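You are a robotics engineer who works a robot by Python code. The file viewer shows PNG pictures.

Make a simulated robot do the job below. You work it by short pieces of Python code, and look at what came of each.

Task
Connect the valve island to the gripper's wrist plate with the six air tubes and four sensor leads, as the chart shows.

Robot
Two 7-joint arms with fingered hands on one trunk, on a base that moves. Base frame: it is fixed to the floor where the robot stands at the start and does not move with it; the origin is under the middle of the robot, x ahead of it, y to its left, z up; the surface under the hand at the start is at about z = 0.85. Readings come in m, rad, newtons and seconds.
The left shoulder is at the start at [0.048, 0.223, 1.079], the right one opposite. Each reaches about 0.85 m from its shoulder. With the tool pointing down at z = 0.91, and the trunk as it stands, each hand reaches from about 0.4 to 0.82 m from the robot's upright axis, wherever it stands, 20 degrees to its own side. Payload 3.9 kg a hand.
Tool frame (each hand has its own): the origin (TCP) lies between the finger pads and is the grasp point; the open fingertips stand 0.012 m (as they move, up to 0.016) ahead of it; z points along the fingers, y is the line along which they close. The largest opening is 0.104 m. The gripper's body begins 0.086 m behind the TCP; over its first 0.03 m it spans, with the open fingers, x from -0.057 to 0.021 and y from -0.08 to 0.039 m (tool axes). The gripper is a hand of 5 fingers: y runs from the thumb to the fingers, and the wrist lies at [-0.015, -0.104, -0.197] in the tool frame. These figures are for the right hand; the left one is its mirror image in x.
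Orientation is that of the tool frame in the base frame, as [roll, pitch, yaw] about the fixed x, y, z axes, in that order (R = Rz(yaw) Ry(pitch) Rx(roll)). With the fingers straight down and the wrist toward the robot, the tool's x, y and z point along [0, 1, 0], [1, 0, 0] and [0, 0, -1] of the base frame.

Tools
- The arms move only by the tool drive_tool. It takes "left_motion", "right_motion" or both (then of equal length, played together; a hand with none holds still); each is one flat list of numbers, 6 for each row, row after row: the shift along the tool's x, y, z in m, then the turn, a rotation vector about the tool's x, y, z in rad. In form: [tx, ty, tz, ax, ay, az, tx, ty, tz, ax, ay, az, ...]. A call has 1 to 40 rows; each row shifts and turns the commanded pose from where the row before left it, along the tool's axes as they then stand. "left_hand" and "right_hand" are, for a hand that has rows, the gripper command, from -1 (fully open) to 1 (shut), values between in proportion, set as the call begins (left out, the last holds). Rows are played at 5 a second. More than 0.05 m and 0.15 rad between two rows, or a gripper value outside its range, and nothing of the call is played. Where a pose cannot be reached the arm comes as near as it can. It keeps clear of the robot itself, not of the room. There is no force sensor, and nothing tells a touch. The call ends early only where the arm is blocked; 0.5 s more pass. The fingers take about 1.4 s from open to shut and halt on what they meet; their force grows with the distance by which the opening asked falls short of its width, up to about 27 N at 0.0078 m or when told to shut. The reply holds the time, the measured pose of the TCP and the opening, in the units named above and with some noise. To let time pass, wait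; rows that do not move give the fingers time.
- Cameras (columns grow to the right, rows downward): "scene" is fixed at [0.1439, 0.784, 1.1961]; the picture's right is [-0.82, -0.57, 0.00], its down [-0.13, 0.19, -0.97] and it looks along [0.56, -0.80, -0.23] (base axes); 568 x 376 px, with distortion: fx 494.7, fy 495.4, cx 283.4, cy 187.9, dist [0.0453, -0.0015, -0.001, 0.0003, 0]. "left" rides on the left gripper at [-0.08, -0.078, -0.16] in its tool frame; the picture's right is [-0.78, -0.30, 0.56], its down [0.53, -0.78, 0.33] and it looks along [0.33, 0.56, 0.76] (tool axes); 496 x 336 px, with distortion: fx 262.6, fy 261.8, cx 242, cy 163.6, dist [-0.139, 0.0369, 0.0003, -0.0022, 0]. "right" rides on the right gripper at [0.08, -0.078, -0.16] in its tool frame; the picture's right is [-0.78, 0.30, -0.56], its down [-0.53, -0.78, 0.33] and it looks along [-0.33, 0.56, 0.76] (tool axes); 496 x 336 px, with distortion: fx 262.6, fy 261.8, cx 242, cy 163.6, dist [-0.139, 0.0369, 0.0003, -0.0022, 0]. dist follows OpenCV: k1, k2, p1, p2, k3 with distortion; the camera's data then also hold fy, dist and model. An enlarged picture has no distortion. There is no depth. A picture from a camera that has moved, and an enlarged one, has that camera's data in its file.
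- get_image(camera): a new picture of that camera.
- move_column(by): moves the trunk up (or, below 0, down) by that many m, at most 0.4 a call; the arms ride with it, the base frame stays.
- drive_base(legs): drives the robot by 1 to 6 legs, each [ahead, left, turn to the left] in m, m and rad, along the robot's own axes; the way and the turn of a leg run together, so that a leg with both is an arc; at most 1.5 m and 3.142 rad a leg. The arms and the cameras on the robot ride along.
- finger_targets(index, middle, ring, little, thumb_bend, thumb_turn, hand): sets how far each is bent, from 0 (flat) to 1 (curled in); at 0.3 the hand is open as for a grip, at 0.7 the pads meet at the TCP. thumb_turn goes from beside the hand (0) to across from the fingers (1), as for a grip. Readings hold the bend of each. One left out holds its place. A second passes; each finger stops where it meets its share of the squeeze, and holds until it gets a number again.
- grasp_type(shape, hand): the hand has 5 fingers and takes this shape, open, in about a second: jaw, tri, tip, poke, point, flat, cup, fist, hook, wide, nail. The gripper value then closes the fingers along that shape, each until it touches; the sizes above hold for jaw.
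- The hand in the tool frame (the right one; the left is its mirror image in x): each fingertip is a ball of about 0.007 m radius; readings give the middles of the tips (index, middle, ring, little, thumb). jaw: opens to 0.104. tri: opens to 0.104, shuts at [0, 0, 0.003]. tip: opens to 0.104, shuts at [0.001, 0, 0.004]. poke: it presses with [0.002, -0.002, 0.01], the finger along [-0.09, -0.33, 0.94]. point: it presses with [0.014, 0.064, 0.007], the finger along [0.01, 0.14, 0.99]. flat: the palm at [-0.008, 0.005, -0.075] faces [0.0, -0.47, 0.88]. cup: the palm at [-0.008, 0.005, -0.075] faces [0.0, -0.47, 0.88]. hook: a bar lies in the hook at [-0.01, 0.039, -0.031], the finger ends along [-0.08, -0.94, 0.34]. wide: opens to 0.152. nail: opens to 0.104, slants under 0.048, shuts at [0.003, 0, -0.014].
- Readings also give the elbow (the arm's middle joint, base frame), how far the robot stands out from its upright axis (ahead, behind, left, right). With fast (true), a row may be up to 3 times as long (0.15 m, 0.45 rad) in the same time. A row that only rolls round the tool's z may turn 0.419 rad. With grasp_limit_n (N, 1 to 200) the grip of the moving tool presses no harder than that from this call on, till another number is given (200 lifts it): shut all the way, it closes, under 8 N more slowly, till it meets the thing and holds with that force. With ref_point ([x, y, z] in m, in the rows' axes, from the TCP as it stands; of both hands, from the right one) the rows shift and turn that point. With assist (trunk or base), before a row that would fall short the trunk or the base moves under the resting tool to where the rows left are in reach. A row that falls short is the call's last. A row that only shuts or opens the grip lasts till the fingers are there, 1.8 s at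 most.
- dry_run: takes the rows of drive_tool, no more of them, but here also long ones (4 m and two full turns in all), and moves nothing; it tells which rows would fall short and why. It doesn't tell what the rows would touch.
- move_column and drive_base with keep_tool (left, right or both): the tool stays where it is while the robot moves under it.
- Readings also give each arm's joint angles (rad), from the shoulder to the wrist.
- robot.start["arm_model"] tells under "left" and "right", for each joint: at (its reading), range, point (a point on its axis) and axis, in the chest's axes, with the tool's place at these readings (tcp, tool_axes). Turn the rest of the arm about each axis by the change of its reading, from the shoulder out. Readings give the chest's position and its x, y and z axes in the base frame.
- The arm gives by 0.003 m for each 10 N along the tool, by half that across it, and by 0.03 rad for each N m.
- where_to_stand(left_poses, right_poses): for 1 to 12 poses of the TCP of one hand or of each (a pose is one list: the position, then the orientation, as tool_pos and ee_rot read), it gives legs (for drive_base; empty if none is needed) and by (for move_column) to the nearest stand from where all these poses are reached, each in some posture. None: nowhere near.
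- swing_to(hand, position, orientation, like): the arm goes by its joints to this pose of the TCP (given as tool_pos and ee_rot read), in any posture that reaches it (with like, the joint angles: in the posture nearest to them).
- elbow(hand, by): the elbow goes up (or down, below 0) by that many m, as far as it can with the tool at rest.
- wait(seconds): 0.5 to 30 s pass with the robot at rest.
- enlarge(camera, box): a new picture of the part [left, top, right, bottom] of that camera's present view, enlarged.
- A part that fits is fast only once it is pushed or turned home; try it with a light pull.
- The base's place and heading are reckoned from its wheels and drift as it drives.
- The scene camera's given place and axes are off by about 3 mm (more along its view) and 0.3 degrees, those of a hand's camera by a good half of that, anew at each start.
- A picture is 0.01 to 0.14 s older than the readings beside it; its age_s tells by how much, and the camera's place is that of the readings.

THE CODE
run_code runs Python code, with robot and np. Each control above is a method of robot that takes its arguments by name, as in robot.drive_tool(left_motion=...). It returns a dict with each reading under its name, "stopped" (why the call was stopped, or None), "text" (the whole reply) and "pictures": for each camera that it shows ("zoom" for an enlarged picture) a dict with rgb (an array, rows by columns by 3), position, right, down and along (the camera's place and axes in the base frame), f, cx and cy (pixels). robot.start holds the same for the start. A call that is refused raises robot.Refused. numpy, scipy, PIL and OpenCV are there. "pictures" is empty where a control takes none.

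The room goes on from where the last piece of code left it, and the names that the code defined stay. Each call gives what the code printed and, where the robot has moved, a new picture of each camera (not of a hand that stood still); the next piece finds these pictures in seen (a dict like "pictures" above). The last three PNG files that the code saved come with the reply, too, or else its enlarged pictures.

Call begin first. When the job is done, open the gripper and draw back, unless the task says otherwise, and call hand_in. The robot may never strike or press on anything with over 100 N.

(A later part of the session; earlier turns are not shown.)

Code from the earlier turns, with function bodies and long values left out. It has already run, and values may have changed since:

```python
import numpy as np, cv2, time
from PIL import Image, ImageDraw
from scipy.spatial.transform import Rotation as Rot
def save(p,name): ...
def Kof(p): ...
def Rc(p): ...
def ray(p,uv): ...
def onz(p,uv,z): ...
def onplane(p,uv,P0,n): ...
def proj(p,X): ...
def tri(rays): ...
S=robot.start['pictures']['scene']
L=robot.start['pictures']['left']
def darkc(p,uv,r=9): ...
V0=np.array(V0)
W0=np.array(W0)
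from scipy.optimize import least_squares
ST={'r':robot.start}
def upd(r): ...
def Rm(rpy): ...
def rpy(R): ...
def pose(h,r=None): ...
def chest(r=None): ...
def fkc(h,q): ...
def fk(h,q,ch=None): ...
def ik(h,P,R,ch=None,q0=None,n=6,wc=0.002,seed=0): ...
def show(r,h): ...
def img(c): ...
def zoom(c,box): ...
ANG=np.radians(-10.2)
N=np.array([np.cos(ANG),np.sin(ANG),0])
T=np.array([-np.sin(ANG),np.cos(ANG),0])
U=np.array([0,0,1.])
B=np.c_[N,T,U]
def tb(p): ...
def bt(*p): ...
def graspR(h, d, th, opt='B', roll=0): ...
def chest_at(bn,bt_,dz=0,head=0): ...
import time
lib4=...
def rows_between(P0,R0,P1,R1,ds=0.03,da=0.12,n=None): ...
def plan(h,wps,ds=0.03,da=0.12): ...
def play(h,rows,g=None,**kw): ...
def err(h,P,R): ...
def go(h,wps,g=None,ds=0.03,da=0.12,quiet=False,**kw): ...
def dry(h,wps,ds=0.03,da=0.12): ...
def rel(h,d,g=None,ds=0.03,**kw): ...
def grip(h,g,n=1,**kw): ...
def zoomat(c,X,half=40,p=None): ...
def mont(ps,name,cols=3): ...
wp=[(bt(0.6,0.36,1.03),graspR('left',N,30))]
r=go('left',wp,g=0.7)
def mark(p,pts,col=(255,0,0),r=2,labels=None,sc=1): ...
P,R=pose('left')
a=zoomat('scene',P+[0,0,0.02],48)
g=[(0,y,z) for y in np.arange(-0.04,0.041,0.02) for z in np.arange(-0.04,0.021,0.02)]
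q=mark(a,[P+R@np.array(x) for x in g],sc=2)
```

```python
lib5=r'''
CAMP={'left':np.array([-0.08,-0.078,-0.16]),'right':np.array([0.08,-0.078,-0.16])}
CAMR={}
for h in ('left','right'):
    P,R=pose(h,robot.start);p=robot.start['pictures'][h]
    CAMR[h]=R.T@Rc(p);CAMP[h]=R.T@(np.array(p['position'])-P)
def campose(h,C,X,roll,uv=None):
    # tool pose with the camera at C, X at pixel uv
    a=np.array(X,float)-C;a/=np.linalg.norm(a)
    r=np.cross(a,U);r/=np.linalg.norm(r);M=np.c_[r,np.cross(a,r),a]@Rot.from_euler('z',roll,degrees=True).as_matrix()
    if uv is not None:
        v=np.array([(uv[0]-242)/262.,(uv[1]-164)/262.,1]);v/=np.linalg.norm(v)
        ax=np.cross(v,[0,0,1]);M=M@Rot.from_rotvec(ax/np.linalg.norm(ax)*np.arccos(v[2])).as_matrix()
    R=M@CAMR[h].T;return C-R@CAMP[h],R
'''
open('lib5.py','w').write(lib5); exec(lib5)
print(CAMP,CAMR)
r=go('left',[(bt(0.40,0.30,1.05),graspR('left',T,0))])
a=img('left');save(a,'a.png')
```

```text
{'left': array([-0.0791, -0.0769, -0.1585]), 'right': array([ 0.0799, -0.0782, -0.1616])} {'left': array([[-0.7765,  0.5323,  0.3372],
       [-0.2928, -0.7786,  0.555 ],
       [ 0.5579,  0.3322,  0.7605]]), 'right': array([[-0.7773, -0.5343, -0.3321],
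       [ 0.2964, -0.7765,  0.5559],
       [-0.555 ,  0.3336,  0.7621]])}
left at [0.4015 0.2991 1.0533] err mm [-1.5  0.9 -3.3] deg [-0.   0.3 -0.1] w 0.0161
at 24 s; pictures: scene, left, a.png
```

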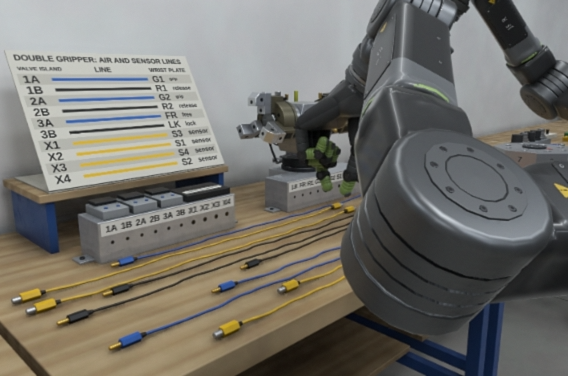

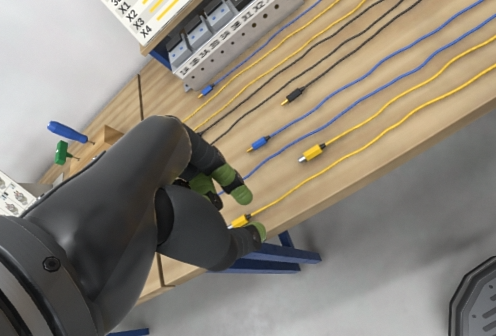

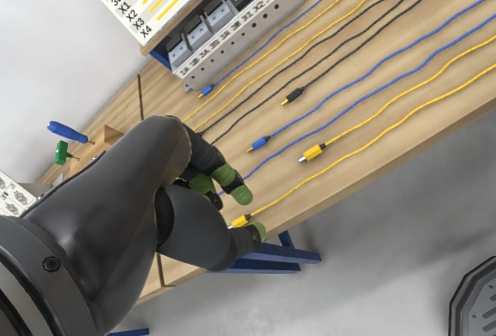

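```python
for u1,u2 in [((411,318),(450,305)),((429,297),(467,275)),((312,263),(321,261))]:
    X,e=tri([ray(L,u1),ray(a,u2)]);print(X,tb(X),e)
for z in (0,0.1,0.2,0.3,0.4): print(z,[tb(onz(a,u,z)) for u in [(450,305),(467,275),(495,257),(321,261),(300,270)]])
for z in (0,0.1,0.2,0.3,0.4): print(z,[tb(onz(S,u,z)) for u in [(340,375),(410,350),(465,370),(480,375)]])
C=bt(0.25,0.25,1.15)
for roll in range(0,360,30):
    P,R=campose('left',C,bt(0.35,0.0,0.3),roll,(330,120));o=ik('left',P,R,q0=ST['r']['left_joint angles'],n=1)[0];print(roll,tb(P),o[0],o[1])
```

```text
[0.2256 0.1546 0.1471] [0.1947 0.1921 0.1471] [np.float64(0.004204270500852222), np.float64(0.004204270500852137)]
[0.2718 0.0603 0.2083] [0.2568 0.1074 0.2083] [np.float64(0.004611575827949496), np.float64(0.004611575827949544)]
[0.5671 0.417  0.1681] [0.4843 0.5108 0.1681] [np.float64(0.002108403706853543), np.float64(0.002108403706853393)]
0 [array([0.1724, 0.1876, 0.    ]), array([0.2378, 0.0831, 0.    ]), array([ 0.2549, -0.027 ,  0.    ]), array([0.5122, 0.5594, 0.    ]), array([0.5158, 0.669 , 0.    ])]
0.1 [array([0.1847, 0.1903, 0.1   ]), array([0.2448, 0.0944, 0.1   ]), array([ 0.2604, -0.0067,  0.1   ]), array([0.4965, 0.5314, 0.1   ]), array([0.4998, 0.6319, 0.1   ])]
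0.2 [array([0.197, 0.193, 0.2  ]), array([0.2517, 0.1057, 0.2   ]), array([0.266 , 0.0137, 0.2   ]), array([0.4808, 0.5034, 0.2   ]), array([0.4838, 0.5949, 0.2   ])]
0.3 [array([0.2094, 0.1956, 0.3   ]), array([0.2586, 0.1169, 0.3   ]), array([0.2715, 0.0341, 0.3   ]), array([0.4651, 0.4754, 0.3   ]), array([0.4678, 0.5579, 0.3   ])]
0.4 [array([0.2217, 0.1983, 0.4   ]), array([0.2655, 0.1282, 0.4   ]), array([0.277 , 0.0545, 0.4   ]), array([0.4494, 0.4474, 0.4   ]), array([0.4518, 0.5208, 0.4   ])]
0 [array([ 1.1093, -0.6349,  0.    ]), array([ 1.0085, -1.0007,  0.    ]), array([ 0.772 , -1.0298,  0.    ]), array([ 0.7145, -1.0402,  0.    ])]
0.1 [array([ 1.0168, -0.5152,  0.1   ]), array([ 0.9244, -0.8504,  0.1   ]), array([ 0.7077, -0.877 ,  0.1   ]), array([ 0.655 , -0.8866,  0.1   ])]
0.2 [array([ 0.9243, -0.3954,  0.2   ]), array([ 0.8403, -0.7001,  0.2   ]), array([ 0.6434, -0.7243,  0.2   ]), array([ 0.5955, -0.733 ,  0.2   ])]
0.3 [array([ 0.8318, -0.2757,  0.3   ]), array([ 0.7562, -0.5498,  0.3   ]), array([ 0.579 , -0.5716,  0.3   ]), array([ 0.536 , -0.5794,  0.3   ])]
0.4 [array([ 0.7392, -0.156 ,  0.4   ]), array([ 0.6722, -0.3995,  0.4   ]), array([ 0.5147, -0.4188,  0.4   ]), array([ 0.4765, -0.4257,  0.4   ])]
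0 [0.2973 0.2786 0.965 ] 8.243465691960584e-06 0.3305461385680277
30 [0.3332 0.256  0.9758] 5.13710877661844e-06 0.41849198449757985
60 [0.3519 0.2188 0.989 ] 4.602780126025372e-06 0.44274184073098555
90 [0.3486 0.1769 1.0009] 5.3867992040564496e-06 0.39877907879952446
120 [0.3241 0.1416 1.0084] 9.098654485275105e-06 0.2947561700485606
150 [0.2849 0.1222 1.0095] 1.8915861290284784e-05 0.14981528470493677
180 [0.2416 0.124  1.0039] 0.03961489667787762 4.440892098500626e-16
210 [0.2058 0.1466 0.993 ] 0.03311095162818448 4.440892098500626e-16
240 [0.187  0.1838 0.9799] 0.04264099069985252 4.440892098500626e-16
270 [0.1904 0.2257 0.9679] 0.02524903994492234 4.440892098500626e-16
300 [0.2149 0.261  0.9604] 3.248644812472948e-05 0.03805653999032943
330 [0.254  0.2804 0.9593] 1.6240441688192653e-05 0.1950570786248207
at 24 s; pictures: none, as the robot has not moved
```

```python
x,y,hd=ST['r']['robot x, y, heading']
tgt=bt(0.14,0.03,0); d=tb(tgt-np.array([x,y,0]))
r=upd(robot.drive_base(legs=[[0,0,float(ANG-hd)],[float(d[0]),float(d[1]),0]]))
print(r['text']); print(tb(np.r_[r['robot x, y, heading'][:2],0]))
```

```text
time: 27.2
left_tool_pos: [0.6271, 0.1476, 1.0526]
left_ee_rot: [-3.141, -0.003, 1.216]
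left_grip_width: 0.0161
left_shape: tip
left_bend: [0.64, 0.93, 0.95, 0.96, 0.64, 1.0]
left_fingertips: [[-0.0008, 0.0143, 0.0041], [0.0092, -0.0029, -0.0475], [0.0253, -0.007, -0.0556], [0.0361, -0.0076, -0.0626], [0.0001, -0.016, 0.003]]
left_joint angles: [1.768, 1.03, -1.031, 2.115, 1.405, -1.656, 0.852]
left_elbow: [0.4612, 0.4533, 1.1044]
right_tool_pos: [0.6296, -0.3444, 1.1806]
right_ee_rot: [-3.139, -0.001, 1.396]
right_grip_width: 0.0164
right_shape: tip
right_bend: [0.64, 0.93, 0.95, 0.96, 0.64, 1.0]
right_fingertips: [[0.0018, 0.0142, 0.0036], [-0.0091, -0.0042, -0.0466], [-0.0254, -0.0073, -0.0554], [-0.0357, -0.0081, -0.0616], [-0.0003, -0.0153, 0.0029]]
right_joint angles: [1.958, 0.728, -0.937, 1.506, -1.895, 1.904, -2.512]
right_elbow: [0.3557, -0.4666, 1.1584]
trunk travel left (down, up): [-0.202, 0.189]
robot x, y, heading: [0.1466, 0.0061, -0.174]
stands out: [0.577, 0.414, 0.57, 0.509]
chest position: [0.1566, 0.0029, 1.0847]
chest axes: [[0.9761, -0.1747, -0.1294], [0.1761, 0.9844, -0.0002], [0.1274, -0.0226, 0.9916]]
[0.1432 0.032  0.    ]
at 27 s; pictures: scene, right, left
```

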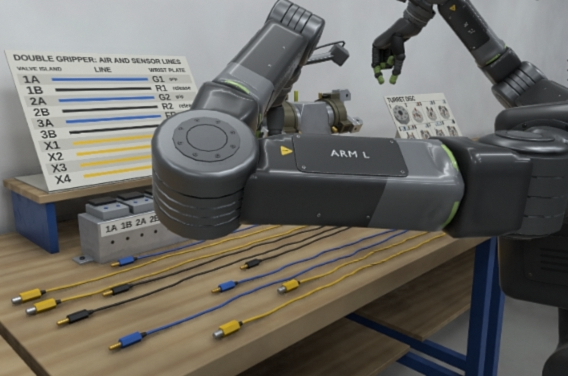

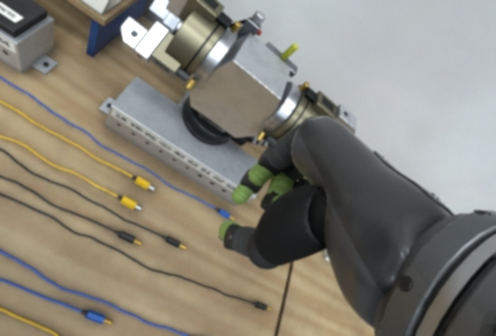

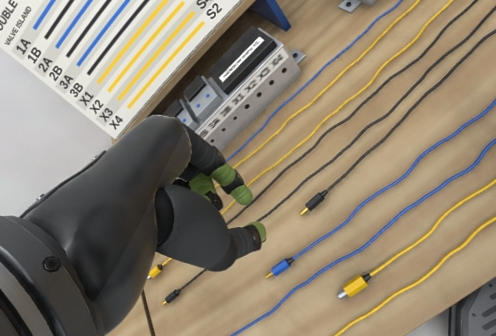

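```python
lib6=r'''
HP=np.array([(0,.014,.004,.0075),(.003,.024,-.009,.009),(.008,.033,-.032,.01),(.012,.032,-.055,.01),(.012,.032,-.078,.012),(0,-.015,.003,.0075),(0,-.024,-.015,.01),(0,-.033,-.048,.013),(0,-.026,-.085,.018),
(-.009,.03,-.031,.01),(-.028,.028,-.035,.01),(-.047,.025,-.04,.01),(-.047,0,-.042,.01),(-.048,.025,-.078,.011),(-.015,0,-.1,.035),(-.015,-.05,-.125,.04),(-.015,-.075,-.155,.045),(-.015,-.104,-.197,.05),(.084,-.085,-.17,.028),(.05,-.08,-.165,.015)])
BOX={'table':((.44,-1.5,0),(1.3,1.5,.852)),'valve':((.845,.105,.85),(.93,.43,.922)),'valve2':((.853,.11,.85),(.93,.425,.957)),'chart':((.92,0.03,.85),(1.2,.58,1.3)),'plate':((.845,-.385,.85),(.95,-.06,.922)),'fix':((.85,-.43,.96),(1.1,-.03,1.14)),'fix2':((.86,-.28,.92),(1.1,-.17,.97))}
def hpts(h,P,R,q=None):
    s=np.array([1 if h=='right' else -1,1,1]);X=(HP[:,:3]*s)@R.T+P;r=HP[:,3]
    if q is not None:
        pts=fk(h,q)[2];E=pts[3];Wr=pts[5]
        X=np.vstack([X]+[Wr+(E-Wr)*k for k in (.25,.5,.75,1)]);r=np.r_[r,.045,.05,.055,.07]
    return X,r
def clear(h,P,R,q=None,other=None):
    X,r=hpts(h,P,R,q);Y=tb(X);o={}
    for k,(a,b) in BOX.items():
        d=np.linalg.norm(np.maximum(np.maximum(np.array(a)-Y,Y-np.array(b)),0),axis=1)-r;o[k]=(round(float(d.min()),3),int(d.argmin()))
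    g='left' if h=='right' else 'right'
    X2,r2=other or hpts(g,*pose(g),ST['r'][g+'_joint angles'])
    d=np.linalg.norm(X[:,None]-X2[None],axis=2)-r[:,None]-r2[None];o['arm']=(round(float(d.min()),3),int(d.min(1).argmin()))
    return o
def minclear(h,wps):
    P,R=pose(h);best={}
    for w in wps:
        P1=np.array(w[0]);R1=R if w[1] is None else w[1];rv=Rot.from_matrix(R.T@R1).as_rotvec()
        for s in np.linspace(0,1,12):
            c=clear(h,P+(P1-P)*s,R@Rot.from_rotvec(rv*s).as_matrix())
            for k in c:
                if k not in best or c[k][0]<best[k][0]: best[k]=c[k]
        P,R=P1,R1
    return sorted(best.items(),key=lambda kv:kv[1][0])[:3]
'''
open('lib6.py','w').write(lib6); exec(lib6)
t0=time.time()
ps=[img('left') for i in range(8)]
print(time.time()-t0)
A=np.array([p['position'] for p in ps]);print(A.std(0)*1000)
print(np.array([Rot.from_matrix(Rc(ps[0]).T@Rc(p)).as_rotvec() for p in ps]).std(0)*1000)
A=[];
for i in range(6):
    r=upd(robot.wait(seconds=0.5));A.append(np.r_[r['left_tool_pos'],r['left_ee_rot']]);p=img('left');P,R=pose('left');print(A[-1],R.T@(p['position']-P))
a=zoomat('left',V0[7],42);b=zoomat('right',W0[2],42)
mont([a,b],'a.png')
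```

```text
3.686427354812622
[0. 0. 0.]
[0. 0. 0.]
[ 0.6284  0.146   1.0526 -3.141  -0.001   1.216 ] [-0.0795 -0.0778 -0.1584]
[ 0.6282  0.146   1.0527 -3.141  -0.003   1.216 ] [-0.0793 -0.0777 -0.1585]
[ 0.6282  0.146   1.0527 -3.141  -0.003   1.216 ] [-0.0792 -0.0779 -0.1585]
[ 0.6282  0.146   1.0527 -3.141  -0.003   1.216 ] [-0.0792 -0.0779 -0.1585]
[ 0.6282  0.146   1.0527 -3.141  -0.003   1.216 ] [-0.0792 -0.0779 -0.1585]
[ 0.6282  0.146   1.0527 -3.141  -0.003   1.216 ] [-0.0792 -0.0779 -0.1585]
at 30 s; pictures: scene, a.png
```

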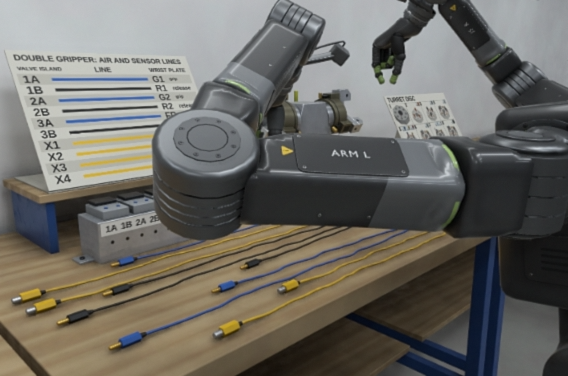

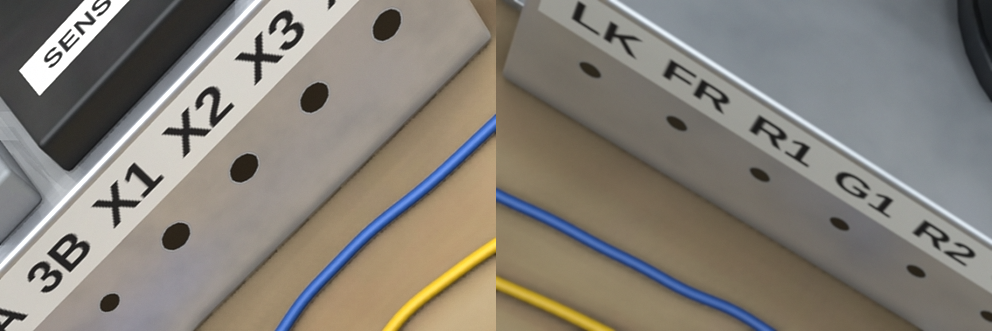

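```python
LP=[((0.66,0.22,1.00),graspR('left',T,0)),((0.68,0.30,0.97),graspR('left',T,25)),((0.68,0.33,0.96),graspR('left',T+N,35)),((0.72,0.33,0.95),graspR('left',N,40)),((0.72,0.20,0.95),graspR('left',N,40)),((0.68,0.25,1.0),graspR('left',N+0.4*T,20)),((0.66,0.05,0.98),graspR('left',N+0.3*T,40)),((0.64,0.10,0.98),graspR('left',N+T,30,roll=-15)),((0.62,0.28,1.02),graspR('left',T+0.4*N,15,roll=-15))]
q=ST['r']['left_joint angles']
for P,R in LP:
    o=ik('left',bt(P),R,q0=q,n=1)[0];q=o[2];c=clear('left',bt(P),R,q);print(P,round(o[0],4),round(o[1],2),sorted(c.items(),key=lambda kv:kv[1][0])[:2])
RP=[((P[0],0.045-P[1],P[2]),B@np.diag([1,-1,1])@B.T@R@np.diag([-1,1,1])) for P,R in LP]
q=ST['r']['right_joint angles']
for P,R in RP:
    o=ik('right',bt(P),R,q0=q,n=1)[0];q=o[2];c=clear('right',bt(P),R,q);print(P,round(o[0],4),round(o[1],2),sorted(c.items(),key=lambda kv:kv[1][0])[:2])
```

```text
(0.66, 0.22, 1.0) 0.0 0.55 [('table', (0.137, 0)), ('valve2', (0.167, 2))]
(0.68, 0.3, 0.97) 0.0 0.43 [('table', (0.107, 0)), ('valve2', (0.135, 2))]
(0.68, 0.33, 0.96) 0.0 0.44 [('table', (0.097, 0)), ('valve2', (0.147, 11))]
(0.72, 0.33, 0.95) 0.0 0.84 [('table', (0.087, 0)), ('valve', (0.117, 0))]
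(0.72, 0.2, 0.95) 0.0 0.69 [('table', (0.087, 0)), ('valve', (0.117, 0))]
(0.68, 0.25, 1.0) 0.0 0.71 [('table', (0.137, 0)), ('valve2', (0.156, 11))]
(0.66, 0.05, 0.98) 0.0 0.46 [('table', (0.117, 0)), ('fix', (0.173, 11))]
(0.64, 0.1, 0.98) 0.0 0.26 [('table', (0.114, 5)), ('valve', (0.195, 0))]
(0.62, 0.28, 1.02) 0.0 0.22 [('table', (0.154, 5)), ('valve2', (0.22, 1))]
(0.66, -0.175, 1.0) 0.0 0.54 [('table', (0.137, 0)), ('fix', (0.146, 4))]
(0.68, -0.255, 0.97) 0.0 0.5 [('table', (0.107, 0)), ('fix', (0.126, 4))]
(0.68, -0.28500000000000003, 0.96) 0.0001 0.0 [('table', (0.097, 0)), ('fix', (0.131, 11))]
(0.72, -0.28500000000000003, 0.95) 0.0862 0.0 [('table', (0.087, 0)), ('fix', (0.11, 11))]
(0.72, -0.15500000000000003, 0.95) 0.0427 0.0 [('table', (0.087, 0)), ('fix', (0.11, 11))]
(0.68, -0.20500000000000002, 1.0) 0.0814 0.0 [('fix', (0.122, 11)), ('table', (0.137, 0))]
(0.66, -0.0050000000000000044, 0.98) 0.0 0.21 [('table', (0.117, 0)), ('fix', (0.169, 11))]
(0.64, -0.05500000000000001, 0.98) 0.0 0.24 [('table', (0.114, 5)), ('fix', (0.179, 11))]
(0.62, -0.23500000000000004, 1.02) 0.0 0.23 [('table', (0.154, 5)), ('fix', (0.197, 11))]
at 30 s; pictures: none, as the robot has not moved
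```

```python
for k in (0,3):
    for o in ik('right',bt(RP[k][0]),RP[k][1],n=8): print(k,round(o[0],4),round(o[1],2),o[2])
CAL=[]
def rowshot(h,PP,pad=14):
    p=img(h);out=[]
    for idx in (range(0,5),range(5,10)):
        c=(PP[list(idx)]-p['position'])@Rc(p)
        if (c[:,2]<0.05).any() or (np.abs(c[:,:2]/c[:,2:]).max()>1.2): continue
        uv=proj(p,PP[list(idx)]);uv=uv[(uv[:,0]>10)&(uv[:,0]<486)&(uv[:,1]>10)&(uv[:,1]<326)]
        if len(uv)<2: continue
        lo=uv.min(0)-pad;hi=uv.max(0)+pad;c=(lo+hi)/2;hw=max((hi[0]-lo[0])/2,(hi[1]-lo[1])/2*1.5,42);hv=hw/1.5
        if hv>167: continue
        u=np.clip(c[0],hw,496-hw);v=np.clip(c[1],hv,336-hv)
        out.append(zoom(h,[u-hw,v-hv,u+hw,v+hv]))
    return out
for k,(P,R) in enumerate(LP):
    r=go('left',[(bt(P),R)]);r=upd(robot.wait(seconds=0.5))
    for nm,PP in (('V',V0),('W',W0)):
        for z in rowshot('left',PP): CAL.append(dict(h='left',k=k,nm=nm,p=z,pose=pose('left'),q=r['left_joint angles']))
print(len(CAL))
mont([c['p']['rgb'][::2,::2] for c in CAL],'a.png',6)
```

```text
0 0.0 0.54 [ 2.0405  0.9255 -1.6094  1.9694 -1.8521  1.3854 -2.0668]
0 0.0 0.54 [ 1.9714  0.9255 -1.5229  1.9694  1.2653 -1.4283  1.0616]
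0 0.0001 0.44 [ 1.7442  0.8988 -1.2372  1.9695  1.1795 -1.5713  1.0096]
0 0.0 0.25 [-0.6433  2.3189  0.9455  1.9696  1.4634 -1.0591  1.1428]
0 0.0 0.24 [-0.6249  2.3284  0.9202  1.9696 -1.6692  1.0422 -1.9966]
0 0.0368 0.0 [ 1.0913 -0.4014  0.3161  1.9381  2.5976  2.0071  2.6567]
0 0.0369 0.0 [ 1.091  -0.4014  0.3159  1.9385 -0.544  -2.0071 -0.4849]
0 0.0498 0.0 [ 2.7234 -0.4014  2.5656  1.8771  1.4021  0.7888  1.9407]
3 0.0 0.87 [ 1.3135  1.1741 -0.9672  1.6424 -1.2769  1.0068  1.6635]
3 0.0 0.87 [ 1.4573  1.2038 -1.1625  1.6424 -1.2058  0.9443  1.6378]
3 0.0 0.87 [ 1.1173  1.0971 -0.6751  1.6424  1.7445 -1.1251 -1.446 ]
3 0.0 0.87 [ 1.1229  1.1003 -0.6842  1.6424  1.7486 -1.1208 -1.4468]
3 0.0001 0.69 [ 0.9496  0.9407 -0.3505  1.6425  1.572  -1.3173 -1.4281]
3 0.0 0.14 [-0.4802  2.3955  0.0987  1.6426 -2.7236 -0.5824 -2.6227]
3 0.016 0.0 [ 2.4626  0.0285  2.5195  1.7016 -1.5694 -1.2622  3.002 ]
3 0.2391 0.0 [ 0.2566  1.2741 -0.5171  1.9704  2.8623 -0.0463  3.002 ]
left at [0.6601 0.2203 0.9991] err mm [-0.1 -0.3  0.9] deg [ 0.1 -0.2  0.2] w 0.0161
left at [0.6801 0.3005 0.9712] err mm [-0.1 -0.5 -1.2] deg [-0.  -0.2 -0.3] w 0.0161
left at [0.6797 0.3296 0.9598] err mm [0.3 0.4 0.2] deg [0.  0.4 0. ] w 0.0161
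left at [0.7206 0.3298 0.9495] err mm [-0.6  0.2  0.5] deg [ 0.2 -0.2  0. ] w 0.0161
left at [0.7205 0.1998 0.9504] err mm [-0.5  0.2 -0.4] deg [ 0.   0.3 -0.2] w 0.0161
left at [0.6817 0.2514 1.0009] err mm [-1.7 -1.4 -0.9] deg [-0.3 -0.2 -0.1] w 0.0161
left at [0.6585 0.0486 0.9806] err mm [ 1.5  1.4 -0.6] deg [ 0.  -0.1 -0. ] w 0.0161
left at [0.6402 0.1013 0.9794] err mm [-0.2 -1.3  0.6] deg [ 0.2 -0.  -0.1] w 0.0161
left at [0.6191 0.2807 1.0203] err mm [ 0.9 -0.7 -0.3] deg [ 0.1 -0.   0.3] w 0.0161
24
at 50 s; pictures: scene, left, a.png
```

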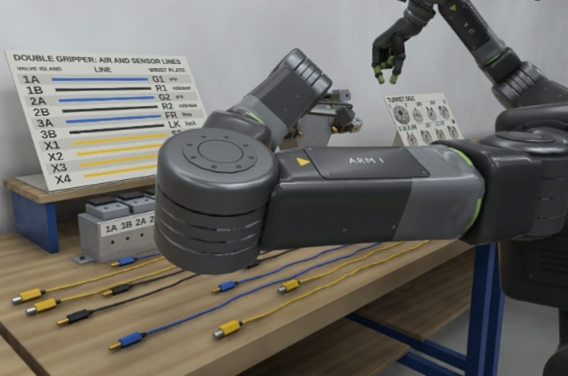

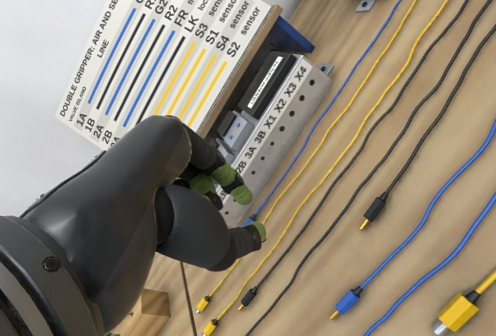

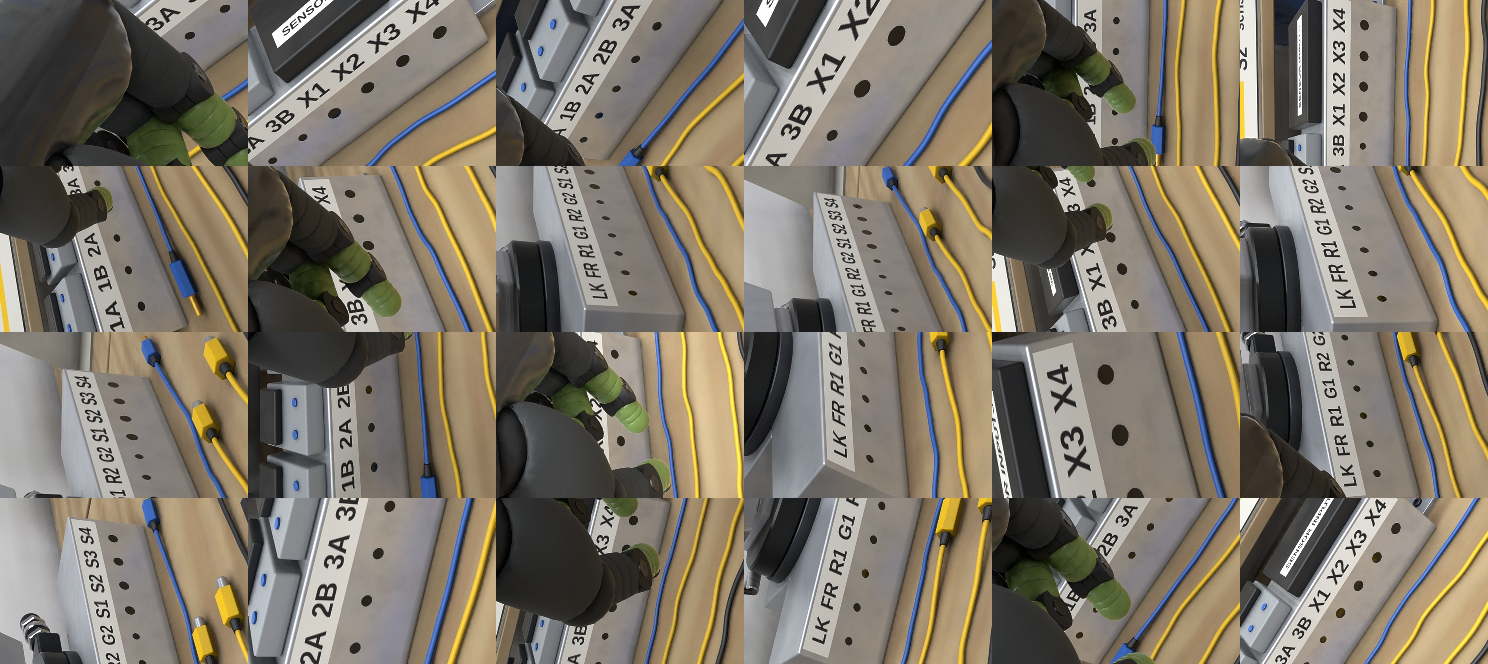

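```python
go('left',[(bt(0.62,0.40,1.05),graspR('left',T+N,20))])
R1=graspR('right',-T+0.5*N,10)
go('right',[(bt(0.55,-0.33,1.12),graspR('right',-T,0))])
o=ik('right',bt(0.55,-0.33,1.12),R1,q0=[1.9,0.9,-1.4,1.9,1.3,-1.4,0.6],n=1)[0];print(o)
r=upd(robot.swing_to(hand='right',position=bt(0.55,-0.33,1.12).tolist(),orientation=rpy(R1).tolist(),like=o[2].tolist()))
print(r['text'])
```

```text
left at [0.6221 0.399  1.0509] err mm [-2.1  1.  -0.9] deg [ 0.1  0.1 -0.1] w 0.0161
right at [ 0.5498 -0.3306  1.12  ] err mm [0.2 0.6 0. ] deg [-0.1  0.1 -0. ] w 0.0164
(np.float64(9.453933830505876e-06), 0.3829032021910326, array([ 2.074 ,  1.3625, -1.1851,  1.9564,  1.6875, -1.6242,  0.1225]))
time: 60.4
left_tool_pos: [0.6815, 0.2822, 1.0515]
left_ee_rot: [3.139, -0.349, 0.612]
left_grip_width: 0.0161
left_shape: tip
left_bend: [0.64, 0.93, 0.95, 0.96, 0.64, 1.0]
left_fingertips: [[-0.0008, 0.0143, 0.0041], [0.0092, -0.0029, -0.0475], [0.0253, -0.007, -0.0556], [0.0361, -0.0076, -0.0626], [0.0001, -0.016, 0.003]]
left_joint angles: [1.674, 1.351, -1.077, 1.911, 1.581, -1.323, -0.319]
left_elbow: [0.3702, 0.5133, 1.1038]
right_tool_pos: [0.4831, -0.4224, 1.12]
right_ee_rot: [3.141, 0.176, 1.857]
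right_grip_width: 0.0164
right_shape: tip
right_bend: [0.64, 0.93, 0.95, 0.96, 0.64, 1.0]
right_fingertips: [[0.0018, 0.0142, 0.0036], [-0.0091, -0.0042, -0.0466], [-0.0254, -0.0073, -0.0554], [-0.0357, -0.0081, -0.0616], [-0.0003, -0.0153, 0.0029]]
right_joint angles: [1.911, 1.363, -1.035, 1.974, 1.66, -1.635, 0.126]
right_elbow: [0.1733, -0.5471, 1.1223]
trunk travel left (down, up): [-0.208, 0.183]
robot x, y, heading: [0.1465, 0.0061, -0.174]
stands out: [0.518, 0.409, 0.609, 0.61]
chest position: [0.1512, 0.0051, 1.099]
chest axes: [[0.9783, -0.1751, -0.1111], [0.1761, 0.9844, -0.0001], [0.1094, -0.0195, 0.9938]]
at 60 s; pictures: scene, right, left
```

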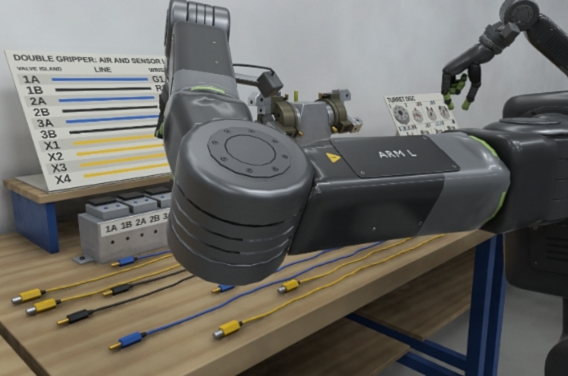

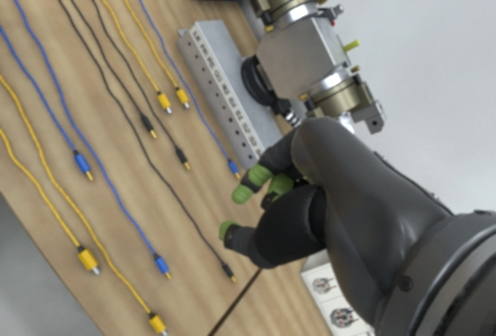

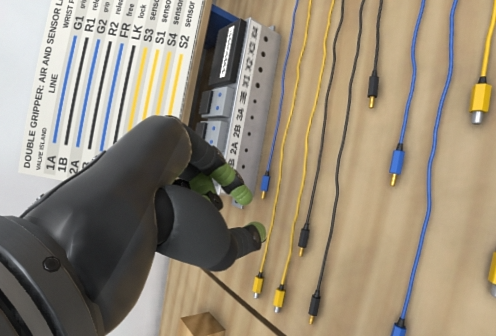

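```python
for k,(P,R) in enumerate(RP):
    mc=minclear('right',[(bt(P),R)])
    if mc[0][1][0]<0.04: print('skip',k,mc); continue
    r=go('right',[(bt(P),R)]);r=upd(robot.wait(seconds=0.5))
    for nm,PP in (('V',V0),('W',W0)):
        for z in rowshot('right',PP): CAL.append(dict(h='right',k=k,nm=nm,p=z,pose=pose('right'),q=r['right_joint angles']))
print(len(CAL))
mont([c['p']['rgb'][::2,::2] for c in CAL if c['h']=='right'],'a.png',6)
```

```text
right at [ 0.6595 -0.1743  1.0005] err mm [ 0.5 -0.7 -0.5] deg [ 0.1 -0.1  0.2] w 0.0164
right at [ 0.681  -0.2546  0.9692] err mm [-1.  -0.4  0.8] deg [-0.   0.1 -0.2] w 0.0164
right at [ 0.6807 -0.2853  0.9606] err mm [-0.7  0.3 -0.6] deg [-0.   0.1 -0.2] w 0.0164
right at [ 0.719  -0.2858  0.9494] err mm [1.  0.8 0.6] deg [ 0.  -0.1 -0.1] w 0.0164
right at [ 0.7195 -0.1541  0.95  ] err mm [ 0.5 -0.9  0. ] deg [-0.2 -0.1 -0. ] w 0.0164
right at [ 0.6788 -0.2055  1.0005] err mm [ 1.2  0.5 -0.5] deg [-0.1  0.5 -0. ] w 0.0164
right at [ 0.6607 -0.0051  0.9803] err mm [-0.7  0.1 -0.3] deg [ 0.2 -0.1  0.4] w 0.0164
right at [ 0.6397 -0.0565  0.9816] err mm [ 0.3  1.5 -1.6] deg [-0.3 -0.1 -0.1] w 0.0164
right at [ 0.6192 -0.2342  1.0182] err mm [ 0.8 -0.8  1.8] deg [-0.4  0.5 -0.2] w 0.0164
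48
at 81 s; pictures: scene, right, a.png
```

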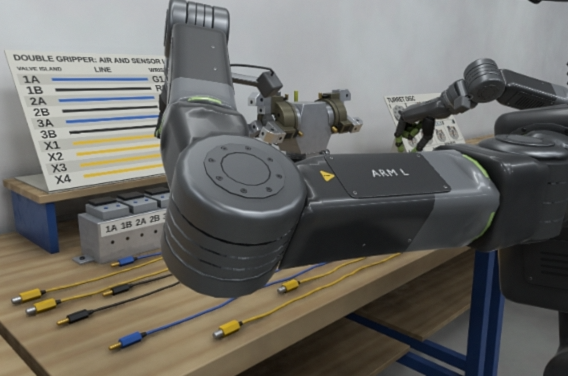

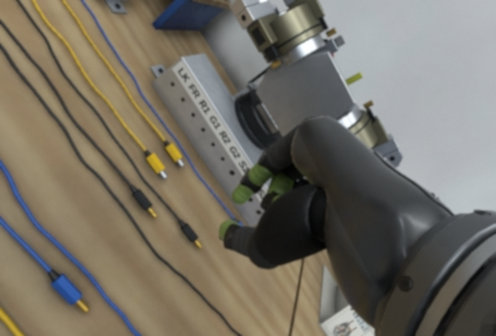

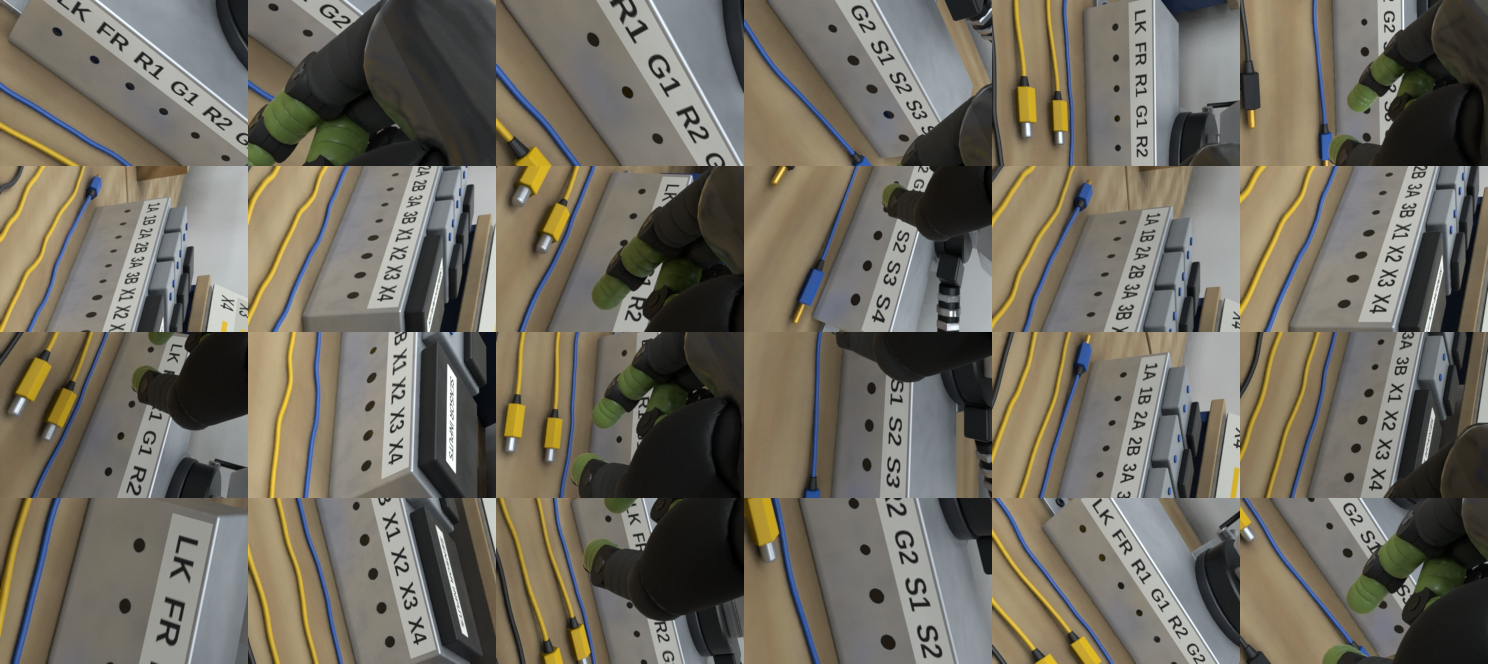

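```python
lib7=r'''
from scipy import ndimage as ndi
def circ(X,r,n=24,ax=None):
    a=np.linspace(0,2*np.pi,n,endpoint=False);return X+r*(np.outer(np.cos(a),T)+np.outer(np.sin(a),U))
def findhole(p,X,rad,tol=0.009):
    c=(X-p['position'])@Rc(p)
    if c[2]<0.05: return None
    uv=proj(p,X);H,W=p['rgb'].shape[:2]
    if not(5<uv[0]<W-5 and 5<uv[1]<H-5): return None
    e=proj(p,circ(X,rad)).astype(np.float32);A=cv2.contourArea(e);s=p['f']/c[2]
    g=p['rgb'].astype(float).mean(2);k=int(rad*s*3.2)|1
    bg=cv2.morphologyEx(cv2.GaussianBlur(g,(0,0),1),cv2.MORPH_CLOSE,cv2.getStructuringElement(cv2.MORPH_ELLIPSE,(k,k)))
    rat=g/np.maximum(bg,1);lab,n=ndi.label((rat<0.62)&(bg>70));best=None
    for i,sl in enumerate(ndi.find_objects(lab)):
        m=lab[sl]==i+1;a=m.sum()
        if not 0.5*A<a<1.6*A: continue
        if sl[0].start<2 or sl[1].start<2 or sl[0].stop>H-2 or sl[1].stop>W-2: continue
        yy,xx=np.nonzero(m);cc=np.array([xx.mean()+sl[1].start,yy.mean()+sl[0].start])
        cov=np.cov(xx,yy);fill=a/(4*np.pi*np.sqrt(np.linalg.det(cov)))
        if fill<0.96: continue
        d=np.linalg.norm(cc-uv)/s
        if d<tol and (best is None or d<best[0]): best=(d,cc,a/A)
    return best
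'''
open('lib7.py','w').write(lib7); exec(lib7)
Vp=np.array([bt(0.8445,0.403-0.03*i,0.889) for i in range(10)]);Wp=np.array([bt(0.846,-0.089-0.03*i,0.888) for i in range(10)])
RAD=[0.003]*6+[0.004]*4
OBS=[]
for j,c in enumerate(CAL):
    PP=Vp if c['nm']=='V' else Wp
    for i in range(10):
        b=findhole(c['p'],PP[i],RAD[i])
        if b: OBS.append((j,c['nm'],i,b[1],b[2]))
print(len(OBS),np.median([o[4] for o in OBS if o[2]<6]),np.median([o[4] for o in OBS if o[2]>=6]))
def ports(x):
    out={}
    for k,nm in enumerate('VW'):
        o=x[4*k:4*k+3];a=x[4*k+3]
        out[nm]=np.array([bt(o+np.array([np.sin(a),-np.cos(a),0])*0.03*i) for i in range(10)])
    return out
def corr(p,d):
    q=dict(p);R=Rc(p);q['position']=np.array(p['position'])+R@d[:3];R2=R@Rot.from_rotvec(d[3:6]).as_matrix()
    q['right'],q['down'],q['along']=R2.T;return q
views=sorted({(c['h'],c['k']) for c in CAL})
def res(x,w=1):
    PP=ports(x);out=[];pc={}
    for j,nm,i,uv,_ in OBS:
        c=CAL[j]
        if j not in pc:
            d=x[8:14] if c['h']=='left' else x[14:20];v=views.index((c['h'],c['k']))
            q=corr(c['p'],d+x[20+6*v:26+6*v]);pc[j]=(q,Rc(q))
        q,R=pc[j];cc=(PP[nm][i]-q['position'])@R
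        out.append((cc[:2]/cc[2]-(uv-[q['cx'],q['cy']])/q['f'])/0.0004)
    pr=(x[20:].reshape(-1,6)/[.0004,.0004,.0004,.0015,.0015,.0015]).ravel()
    return np.r_[np.ravel(out),pr,x[8:20]/np.array([.002]*3+[.004]*3+[.002]*3+[.004]*3)]
x0=np.r_[0.8445,0.403,0.889,0,0.846,-0.089,0.888,0,np.zeros(12+6*len(views))]
o=least_squares(res,x0,loss='soft_l1',x_scale=0.001);x=o.x
print(x[:8],'\n',x[8:14]*1000,x[14:20]*1000);print((x[20:].reshape(-1,6)*1000).round(1))
rr=o.fun[:2*len(OBS)].reshape(-1,2);print(np.percentile(np.linalg.norm(rr,axis=1),[50,90,99]))
```

```text
<string>:19: RuntimeWarning: divide by zero encountered in scalar divide
208 1.269677418367949 1.4191781850653298
[ 0.8464  0.4023  0.8867  0.0022  0.8473 -0.0875  0.8868  0.0021] 
 [ 1.5992  0.2655 -0.8732  1.9989  1.6258 -0.5148] [-2.1283 -0.6721 -3.0393  0.4442  0.2309  4.9765]
[[-0.1 -0.1 -0.2  1.1 -1.3  0.6]
 [-0.2  0.1 -0.2 -0.5 -0.  -1.7]
 [ 0.   0.2 -0.6 -0.9  0.2 -0.9]
 [ 0.5  0.   0.2  1.5  2.4 -0.1]
 [-0.1  0.1  0.  -1.2 -0.7 -0.7]
 [ 0.1  0.1  0.4 -0.4  0.5  0.1]
 [-0.3  0.1  0.1 -1.5 -1.5  2. ]
 [ 0.1 -0.7 -0.3  1.4  0.5 -0.5]
 [ 0.1 -0.1  0.7  1.1  0.6  1.8]
 [-0.2  0.4 -0.3 -2.9 -0.6 -1.1]
 [-0.  -0.1  0.2  0.7 -0.2 -0.2]
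 [ 0.1 -0.3 -0.5  2.   0.3  0.5]
 [-0.   0.4 -0.2 -0.1 -0.1 -0.6]
 [-0.1 -0.3  0.3  0.5 -0.8  0.4]
 [ 0.1  0.1 -0.  -1.8  1.1  0.8]
 [ 0.2 -0.5 -0.   1.5  1.1  0.2]
 [-0.1  0.3  0.  -1.  -1.  -0.1]
 [ 0.  -0.   0.3  0.1  0.3  0.4]]
[0.2755 0.5719 1.0652]
at 81 s; pictures: none, as the robot has not moved
```

```python
XC=x.copy();PORT=ports(XC);DC={'left':XC[8:14].copy(),'right':XC[14:20].copy(),'scene':np.zeros(6)}
lib8=r'''
def img(c): return corr(robot.get_image(camera=c)['pictures'][c],DC[c])
def zoom(c,box): return corr(robot.enlarge(camera=c,box=[float(b) for b in box])['pictures']['zoom'],DC[c])
def big(p,s=2): return np.array(Image.fromarray(p['rgb'] if isinstance(p,dict) else p).resize((int((p['rgb'] if isinstance(p,dict) else p).shape[1]*s),int((p['rgb'] if isinstance(p,dict) else p).shape[0]*s)),Image.BICUBIC))
'''
open('lib8.py','w').write(lib8); exec(lib8)
go('left',[(bt(0.70,0.53,0.92),graspR('left',T,35))],g=0.3)
A1=[zoomat('left',bt(0.709,0.459,0.857),42),zoomat('left',bt(0.737,0.563,0.857),42)]
go('left',[(bt(0.76,0.52,0.95),graspR('left',T,0))])
A2=[zoomat('left',bt(0.709,0.459,0.857),42),zoomat('left',bt(0.737,0.563,0.857),42)]
mont(A1+A2,'a.png',2)
```

```text
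left at [0.7007 0.5313 0.92  ] err mm [-0.7 -1.3  0. ] deg [-0.3 -0.2 -0.1] w 0.0371
left at [0.7616 0.5185 0.9506] err mm [-1.6  1.5 -0.6] deg [0.1 0.1 0.3] w 0.0371
at 85 s; pictures: scene, left, a.png
```

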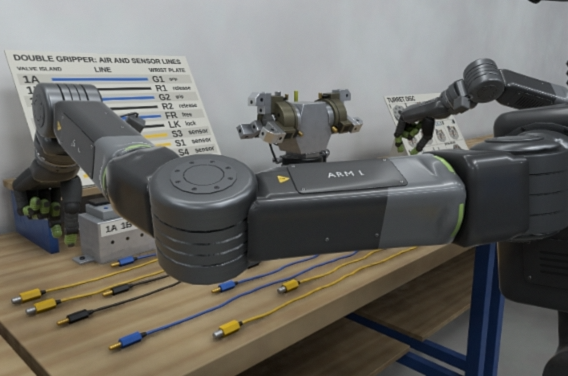

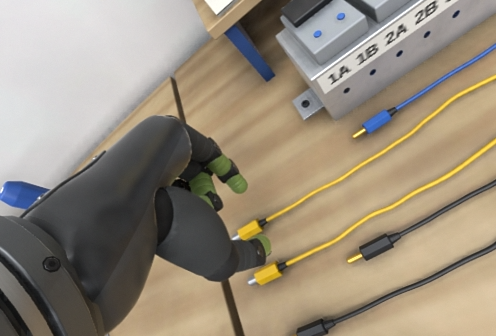

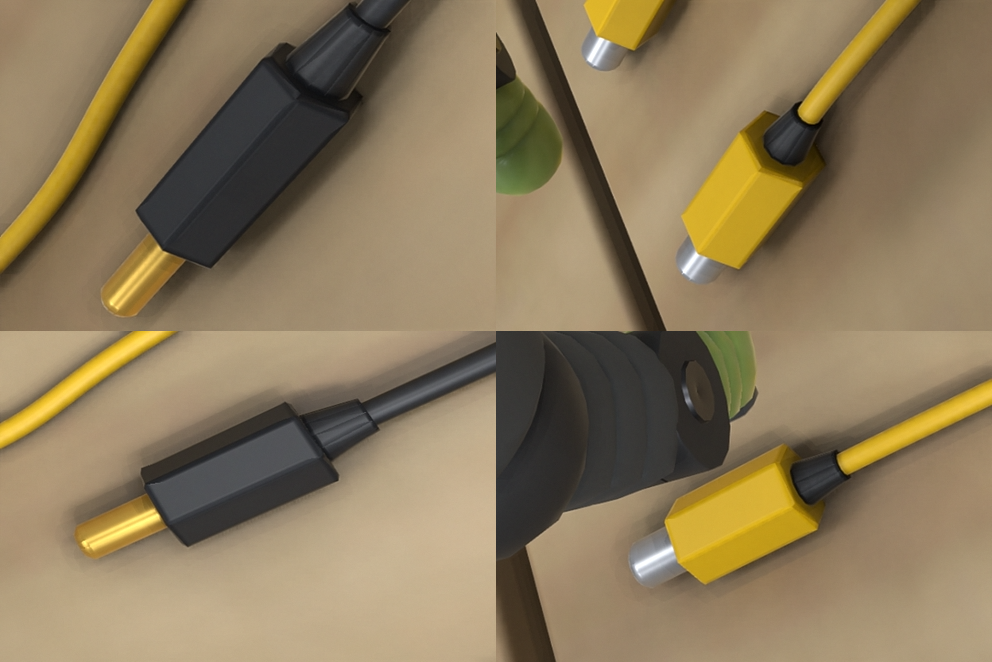

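```python
lib9=r'''
DIM={'air':dict(Lb=.028,Rb=.0075,rp=.003,Lp=.014,fil=.002),'sen':dict(Lb=.028,Rb=.0085,rp=.0045,Lp=.012,fil=.0025)}
def kind(col): return 'sen' if col=='yellow' else 'air'
def parts(D):
    a=np.arange(6)*np.pi/3;hx=np.c_[np.cos(a),np.sin(a)]*D['Rb']
    body=np.array([[x,*h] for x in (0,-D['Lb']) for h in hx])
    a=np.linspace(0,2*np.pi,32,endpoint=False);c=np.c_[np.cos(a),np.sin(a)]
    prof=[(0,D['rp'])]+[(D['Lp']-D['fil']+D['fil']*np.sin(t),D['rp']-D['fil']+D['fil']*np.cos(t)) for t in np.linspace(0,np.pi/2,5)]
    pin=np.array([[x,*(r*k)] for x,r in prof for k in c])
    boot=np.array([[x,*(r*k)] for x,r in ((-D['Lb'],.0042),(-D['Lb']-.009,.0027)) for k in c])
    return body,pin,boot
def plugR(d,roll=0):
    d=np.array(d,float);d/=np.linalg.norm(d);y=np.cross(U,d);y/=np.linalg.norm(y)
    return np.c_[d,y,np.cross(d,y)]@Rot.from_euler('x',roll).as_matrix()
def pj(p,X):
    if 'dist' in p and p['dist'] is not None: return proj(p,X)
    c=(X-p['position'])@Rc(p);return c[:,:2]/c[:,2:]*p['f']+[p['cx'],p['cy']]
def hull(uv): return cv2.convexHull(uv.astype(np.float32),returnPoints=False).ravel()
def maps(p,col):
    key='_m'+col
    if key not in p:
        a=cv2.GaussianBlur(p['rgb'].astype(np.float32),(0,0),1.2);s=a.sum(2)+30;r,g,b=a[...,0],a[...,1],a[...,2]
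        yel=np.clip(((r-b)/s-0.12)/0.25,0,1.1);green=((g-r)/s>0.025)&((g-b)/s>0.05)
        body={'yellow':yel,'blue':np.clip(((b-r)/s+0.05)/0.3,0,1),'black':np.clip((120-s/3)/70,0,1)}[col]
        p[key]=(body,yel if col!='yellow' else a/110.,cv2.dilate(green.astype(np.uint8),np.ones((5,5)))>0,s/3)
    return p[key]
def samp(M,uv):
    return cv2.remap(M.astype(np.float32),uv[...,0].astype(np.float32),uv[...,1].astype(np.float32),cv2.INTER_LINEAR,borderMode=cv2.BORDER_REPLICATE)
def edgepts(p,O,R,D,col,rng,own=None):
    prt=parts(D);uvs=[pj(p,O+X@R.T) for X in prt];hs=[hull(u) for u in uvs];polys=[u[h].astype(np.float32) for u,h in zip(uvs,hs)]
    Mb,Mp,green,lum=maps(p,col);H,W=green.shape;s=p['f']/((O-p['position'])@Rc(p))[2];out=[]
    k=max(3,int(rng*s));offs=np.arange(-k,k+.01,0.5)
    for pi in (0,1):
        uv=uvs[pi];h=hs[pi];cen=polys[pi].mean(0);acc=0;step=max(3,0.0007*s)
        for a,b in zip(h,np.roll(h,-1)):
            e=uv[b]-uv[a];L=np.linalg.norm(e)
            if L<1e-6: continue
            nr=np.array([e[1],-e[0]])/L;nr*=np.sign(nr@(uv[a]-cen))
            while acc<L:
                f=acc/L;acc+=step;x=uv[a]+e*f
                if not(4<x[0]<W-4 and 4<x[1]<H-4): continue
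                if any(cv2.pointPolygonTest(polys[j],(float(x[0]),float(x[1])),True)>-0.0005*s for j in range(3) if j!=pi): continue
                line=(x+np.outer(offs,nr))[None]
                if pi==1 and col=='yellow':
                    v=samp(Mp,line)[0];g=np.linalg.norm(v[4:]-v[:-4],axis=1)*0.7
                else:
                    v=samp(Mb if pi==0 else Mp,line)[0];g=v[:-4]-v[4:]
                g2=g*(1-0.4*(offs[2:-2]/k)**2);i=int(g2.argmax())
                if g[i]<0.06: continue
                lo=max(0,i-3);w=np.maximum(g[lo:i+4]-0.5*g[i],0);o=(offs[2:-2][lo:i+4]*w).sum()/w.sum()
                y=x+nr*o;yo=np.clip(np.round(y+nr*4).astype(int),0,[W-1,H-1]);yi=np.clip(np.round(y-nr*3).astype(int),0,[W-1,H-1])
                if green[yo[1],yo[0]] or green[yi[1],yi[0]]: continue
                if lum[yo[1],yo[0]]<60 and (col=='black' or pi==0): continue
                out.append((pi,a,b,f,nr,y,s))
            acc-=L
    return out
def fitplug(ps,O,R,col,free='full',rngs=(.003,.002,.001,.0006),D=None,dims=(),prior=(.003,.15)):
    D=dict(D or DIM[kind(col)]);O=np.array(O,float);O0,R0=O.copy(),R.copy()
    def un(x):
        d=dict(D)
        for k,n in enumerate(dims): d[n]=D[n]+x[6+k]
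        w=x[3:6]*[1,1,1];t=x[:3].copy()
        if free=='table': t[2]=0;return O+t,Rot.from_rotvec(U*w[2]).as_matrix()@R,d
        return O+t,R@Rot.from_rotvec(w).as_matrix(),d
    for rng in rngs:
        E=[edgepts(p,O,R,D,col,rng) for p in ps]
        EA=[tuple(np.array(z) for z in zip(*e)) if e else None for e in E]
        def f(x):
            o,r,d=un(x);prt=parts(d);allp=np.vstack(prt[:2]);out=[]
            for p,e in zip(ps,EA):
                if e is None: continue
                pi,a,b,fr,nr,y,s=e;X=allp[a+12*pi]*(1-fr[:,None])+allp[b+12*pi]*fr[:,None]
                out.append(((pj(p,o+X@r.T)-y)*nr).sum(1)/s/max(0.00012,rng/6))
            out.append((o-O0)/prior[0]);out.append(Rot.from_matrix(R0.T@r).as_rotvec()/prior[1]);out.append(x*[10,10,10,.1,.1,.1,*[10]*len(dims)])
            return np.concatenate(out)
        o=least_squares(f,np.zeros(6+len(dims)),loss='cauchy',x_scale=[.001]*3+[.05]*3+[.001]*len(dims),max_nfev=25)
        O,R,D=un(o.x)
    n=sum(len(e) for e in E);rr=np.abs(o.fun[:n])*max(0.00012,rng/6)
    return O,R,dict(n=[len(e) for e in E],inl=int((rr<0.00025).sum()),med=round(float(np.median(rr))*1000,2) if n else None,D=D,E=E)
def over(p,O=None,R=None,col='blue',pts=(),holes=(),s=1,E=None,D=None):
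    im=big(p,s).copy();f=lambda uv:np.round(((uv+.5)*s-.5)*16).astype(np.int32)
    if O is not None:
        for X in parts(D or DIM[kind(col)])[:2]:
            uv=pj(p,O+X@R.T);cv2.polylines(im,[f(uv[hull(uv)])],True,(255,0,60),1,cv2.LINE_AA,4)
    for X,r in holes: cv2.polylines(im,[f(pj(p,circ(X,r)))],True,(0,255,255),1,cv2.LINE_AA,4)
    for X in pts: cv2.circle(im,tuple(int(v) for v in f(pj(p,np.array([X]))[0])),32,(255,0,255),-1,cv2.LINE_AA,4)
    for e in (E or []): cv2.circle(im,tuple(int(v) for v in f(e[5])),16,(0,255,0),-1,cv2.LINE_AA,4)
    return im
def desc(O,R):
    d=tb(R[:,0]);R0=plugR(R[:,0]);ro=np.degrees(Rot.from_matrix(R0.T@R).as_rotvec()[0])
    return 'O %s yaw %.1f pitch %.1f roll %.0f'%(tb(O),np.degrees(np.arctan2(d[1],d[0])),np.degrees(np.arcsin(d[2])),(ro+30)%60-30)
'''
open('lib9.py','w').write(lib9); exec(lib9)
out=[]
for i,col,u1,u2,u3 in ((0,'black',(170,242),(160,182),(318,112)),(1,'yellow',(215,245),(190,220),(296,155))):
    O,_=tri([ray(A1[i],u1),ray(A2[i],u2)]);d=O-onz(A2[i],u3,O[2]);R=plugR(d)
    O,R,inf=fitplug([A1[i],A2[i]],O,R,col,rngs=(.003,.002,.0015,.001,.001,.0006),dims=('Lb','Rb','rp','Lp','fil'))
    print(desc(O,R),inf['n'],inf['inl'],inf['med'],inf['D'])
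    out+=[over(p,O,R,col,E=e,D=inf['D']) for p,e in zip([A1[i],A2[i]],inf['E'])]
mont(out,'a.png',2)
```

```text
O [0.7114 0.4714 0.8535] yaw 90.2 pitch -0.2 roll 3 [83, 118] 197 0.01 {'Lb': np.float64(0.026599945721717148), 'Rb': np.float64(0.006879790157944946), 'rp': np.float64(0.002844046591708916), 'Lp': np.float64(0.01502265459499974), 'fil': np.float64(-0.0009447599483065921)}
O [0.7331 0.5776 0.8552] yaw 90.5 pitch 0.1 roll -2 [63, 102] 148 0.03 {'Lb': np.float64(0.025672968495689914), 'Rb': np.float64(0.008054486748161638), 'rp': np.float64(0.0053567107724716324), 'Lp': np.float64(0.00801201051645559), 'fil': np.float64(-0.0026337638534132397)}
at 85 s; pictures: a.png
```

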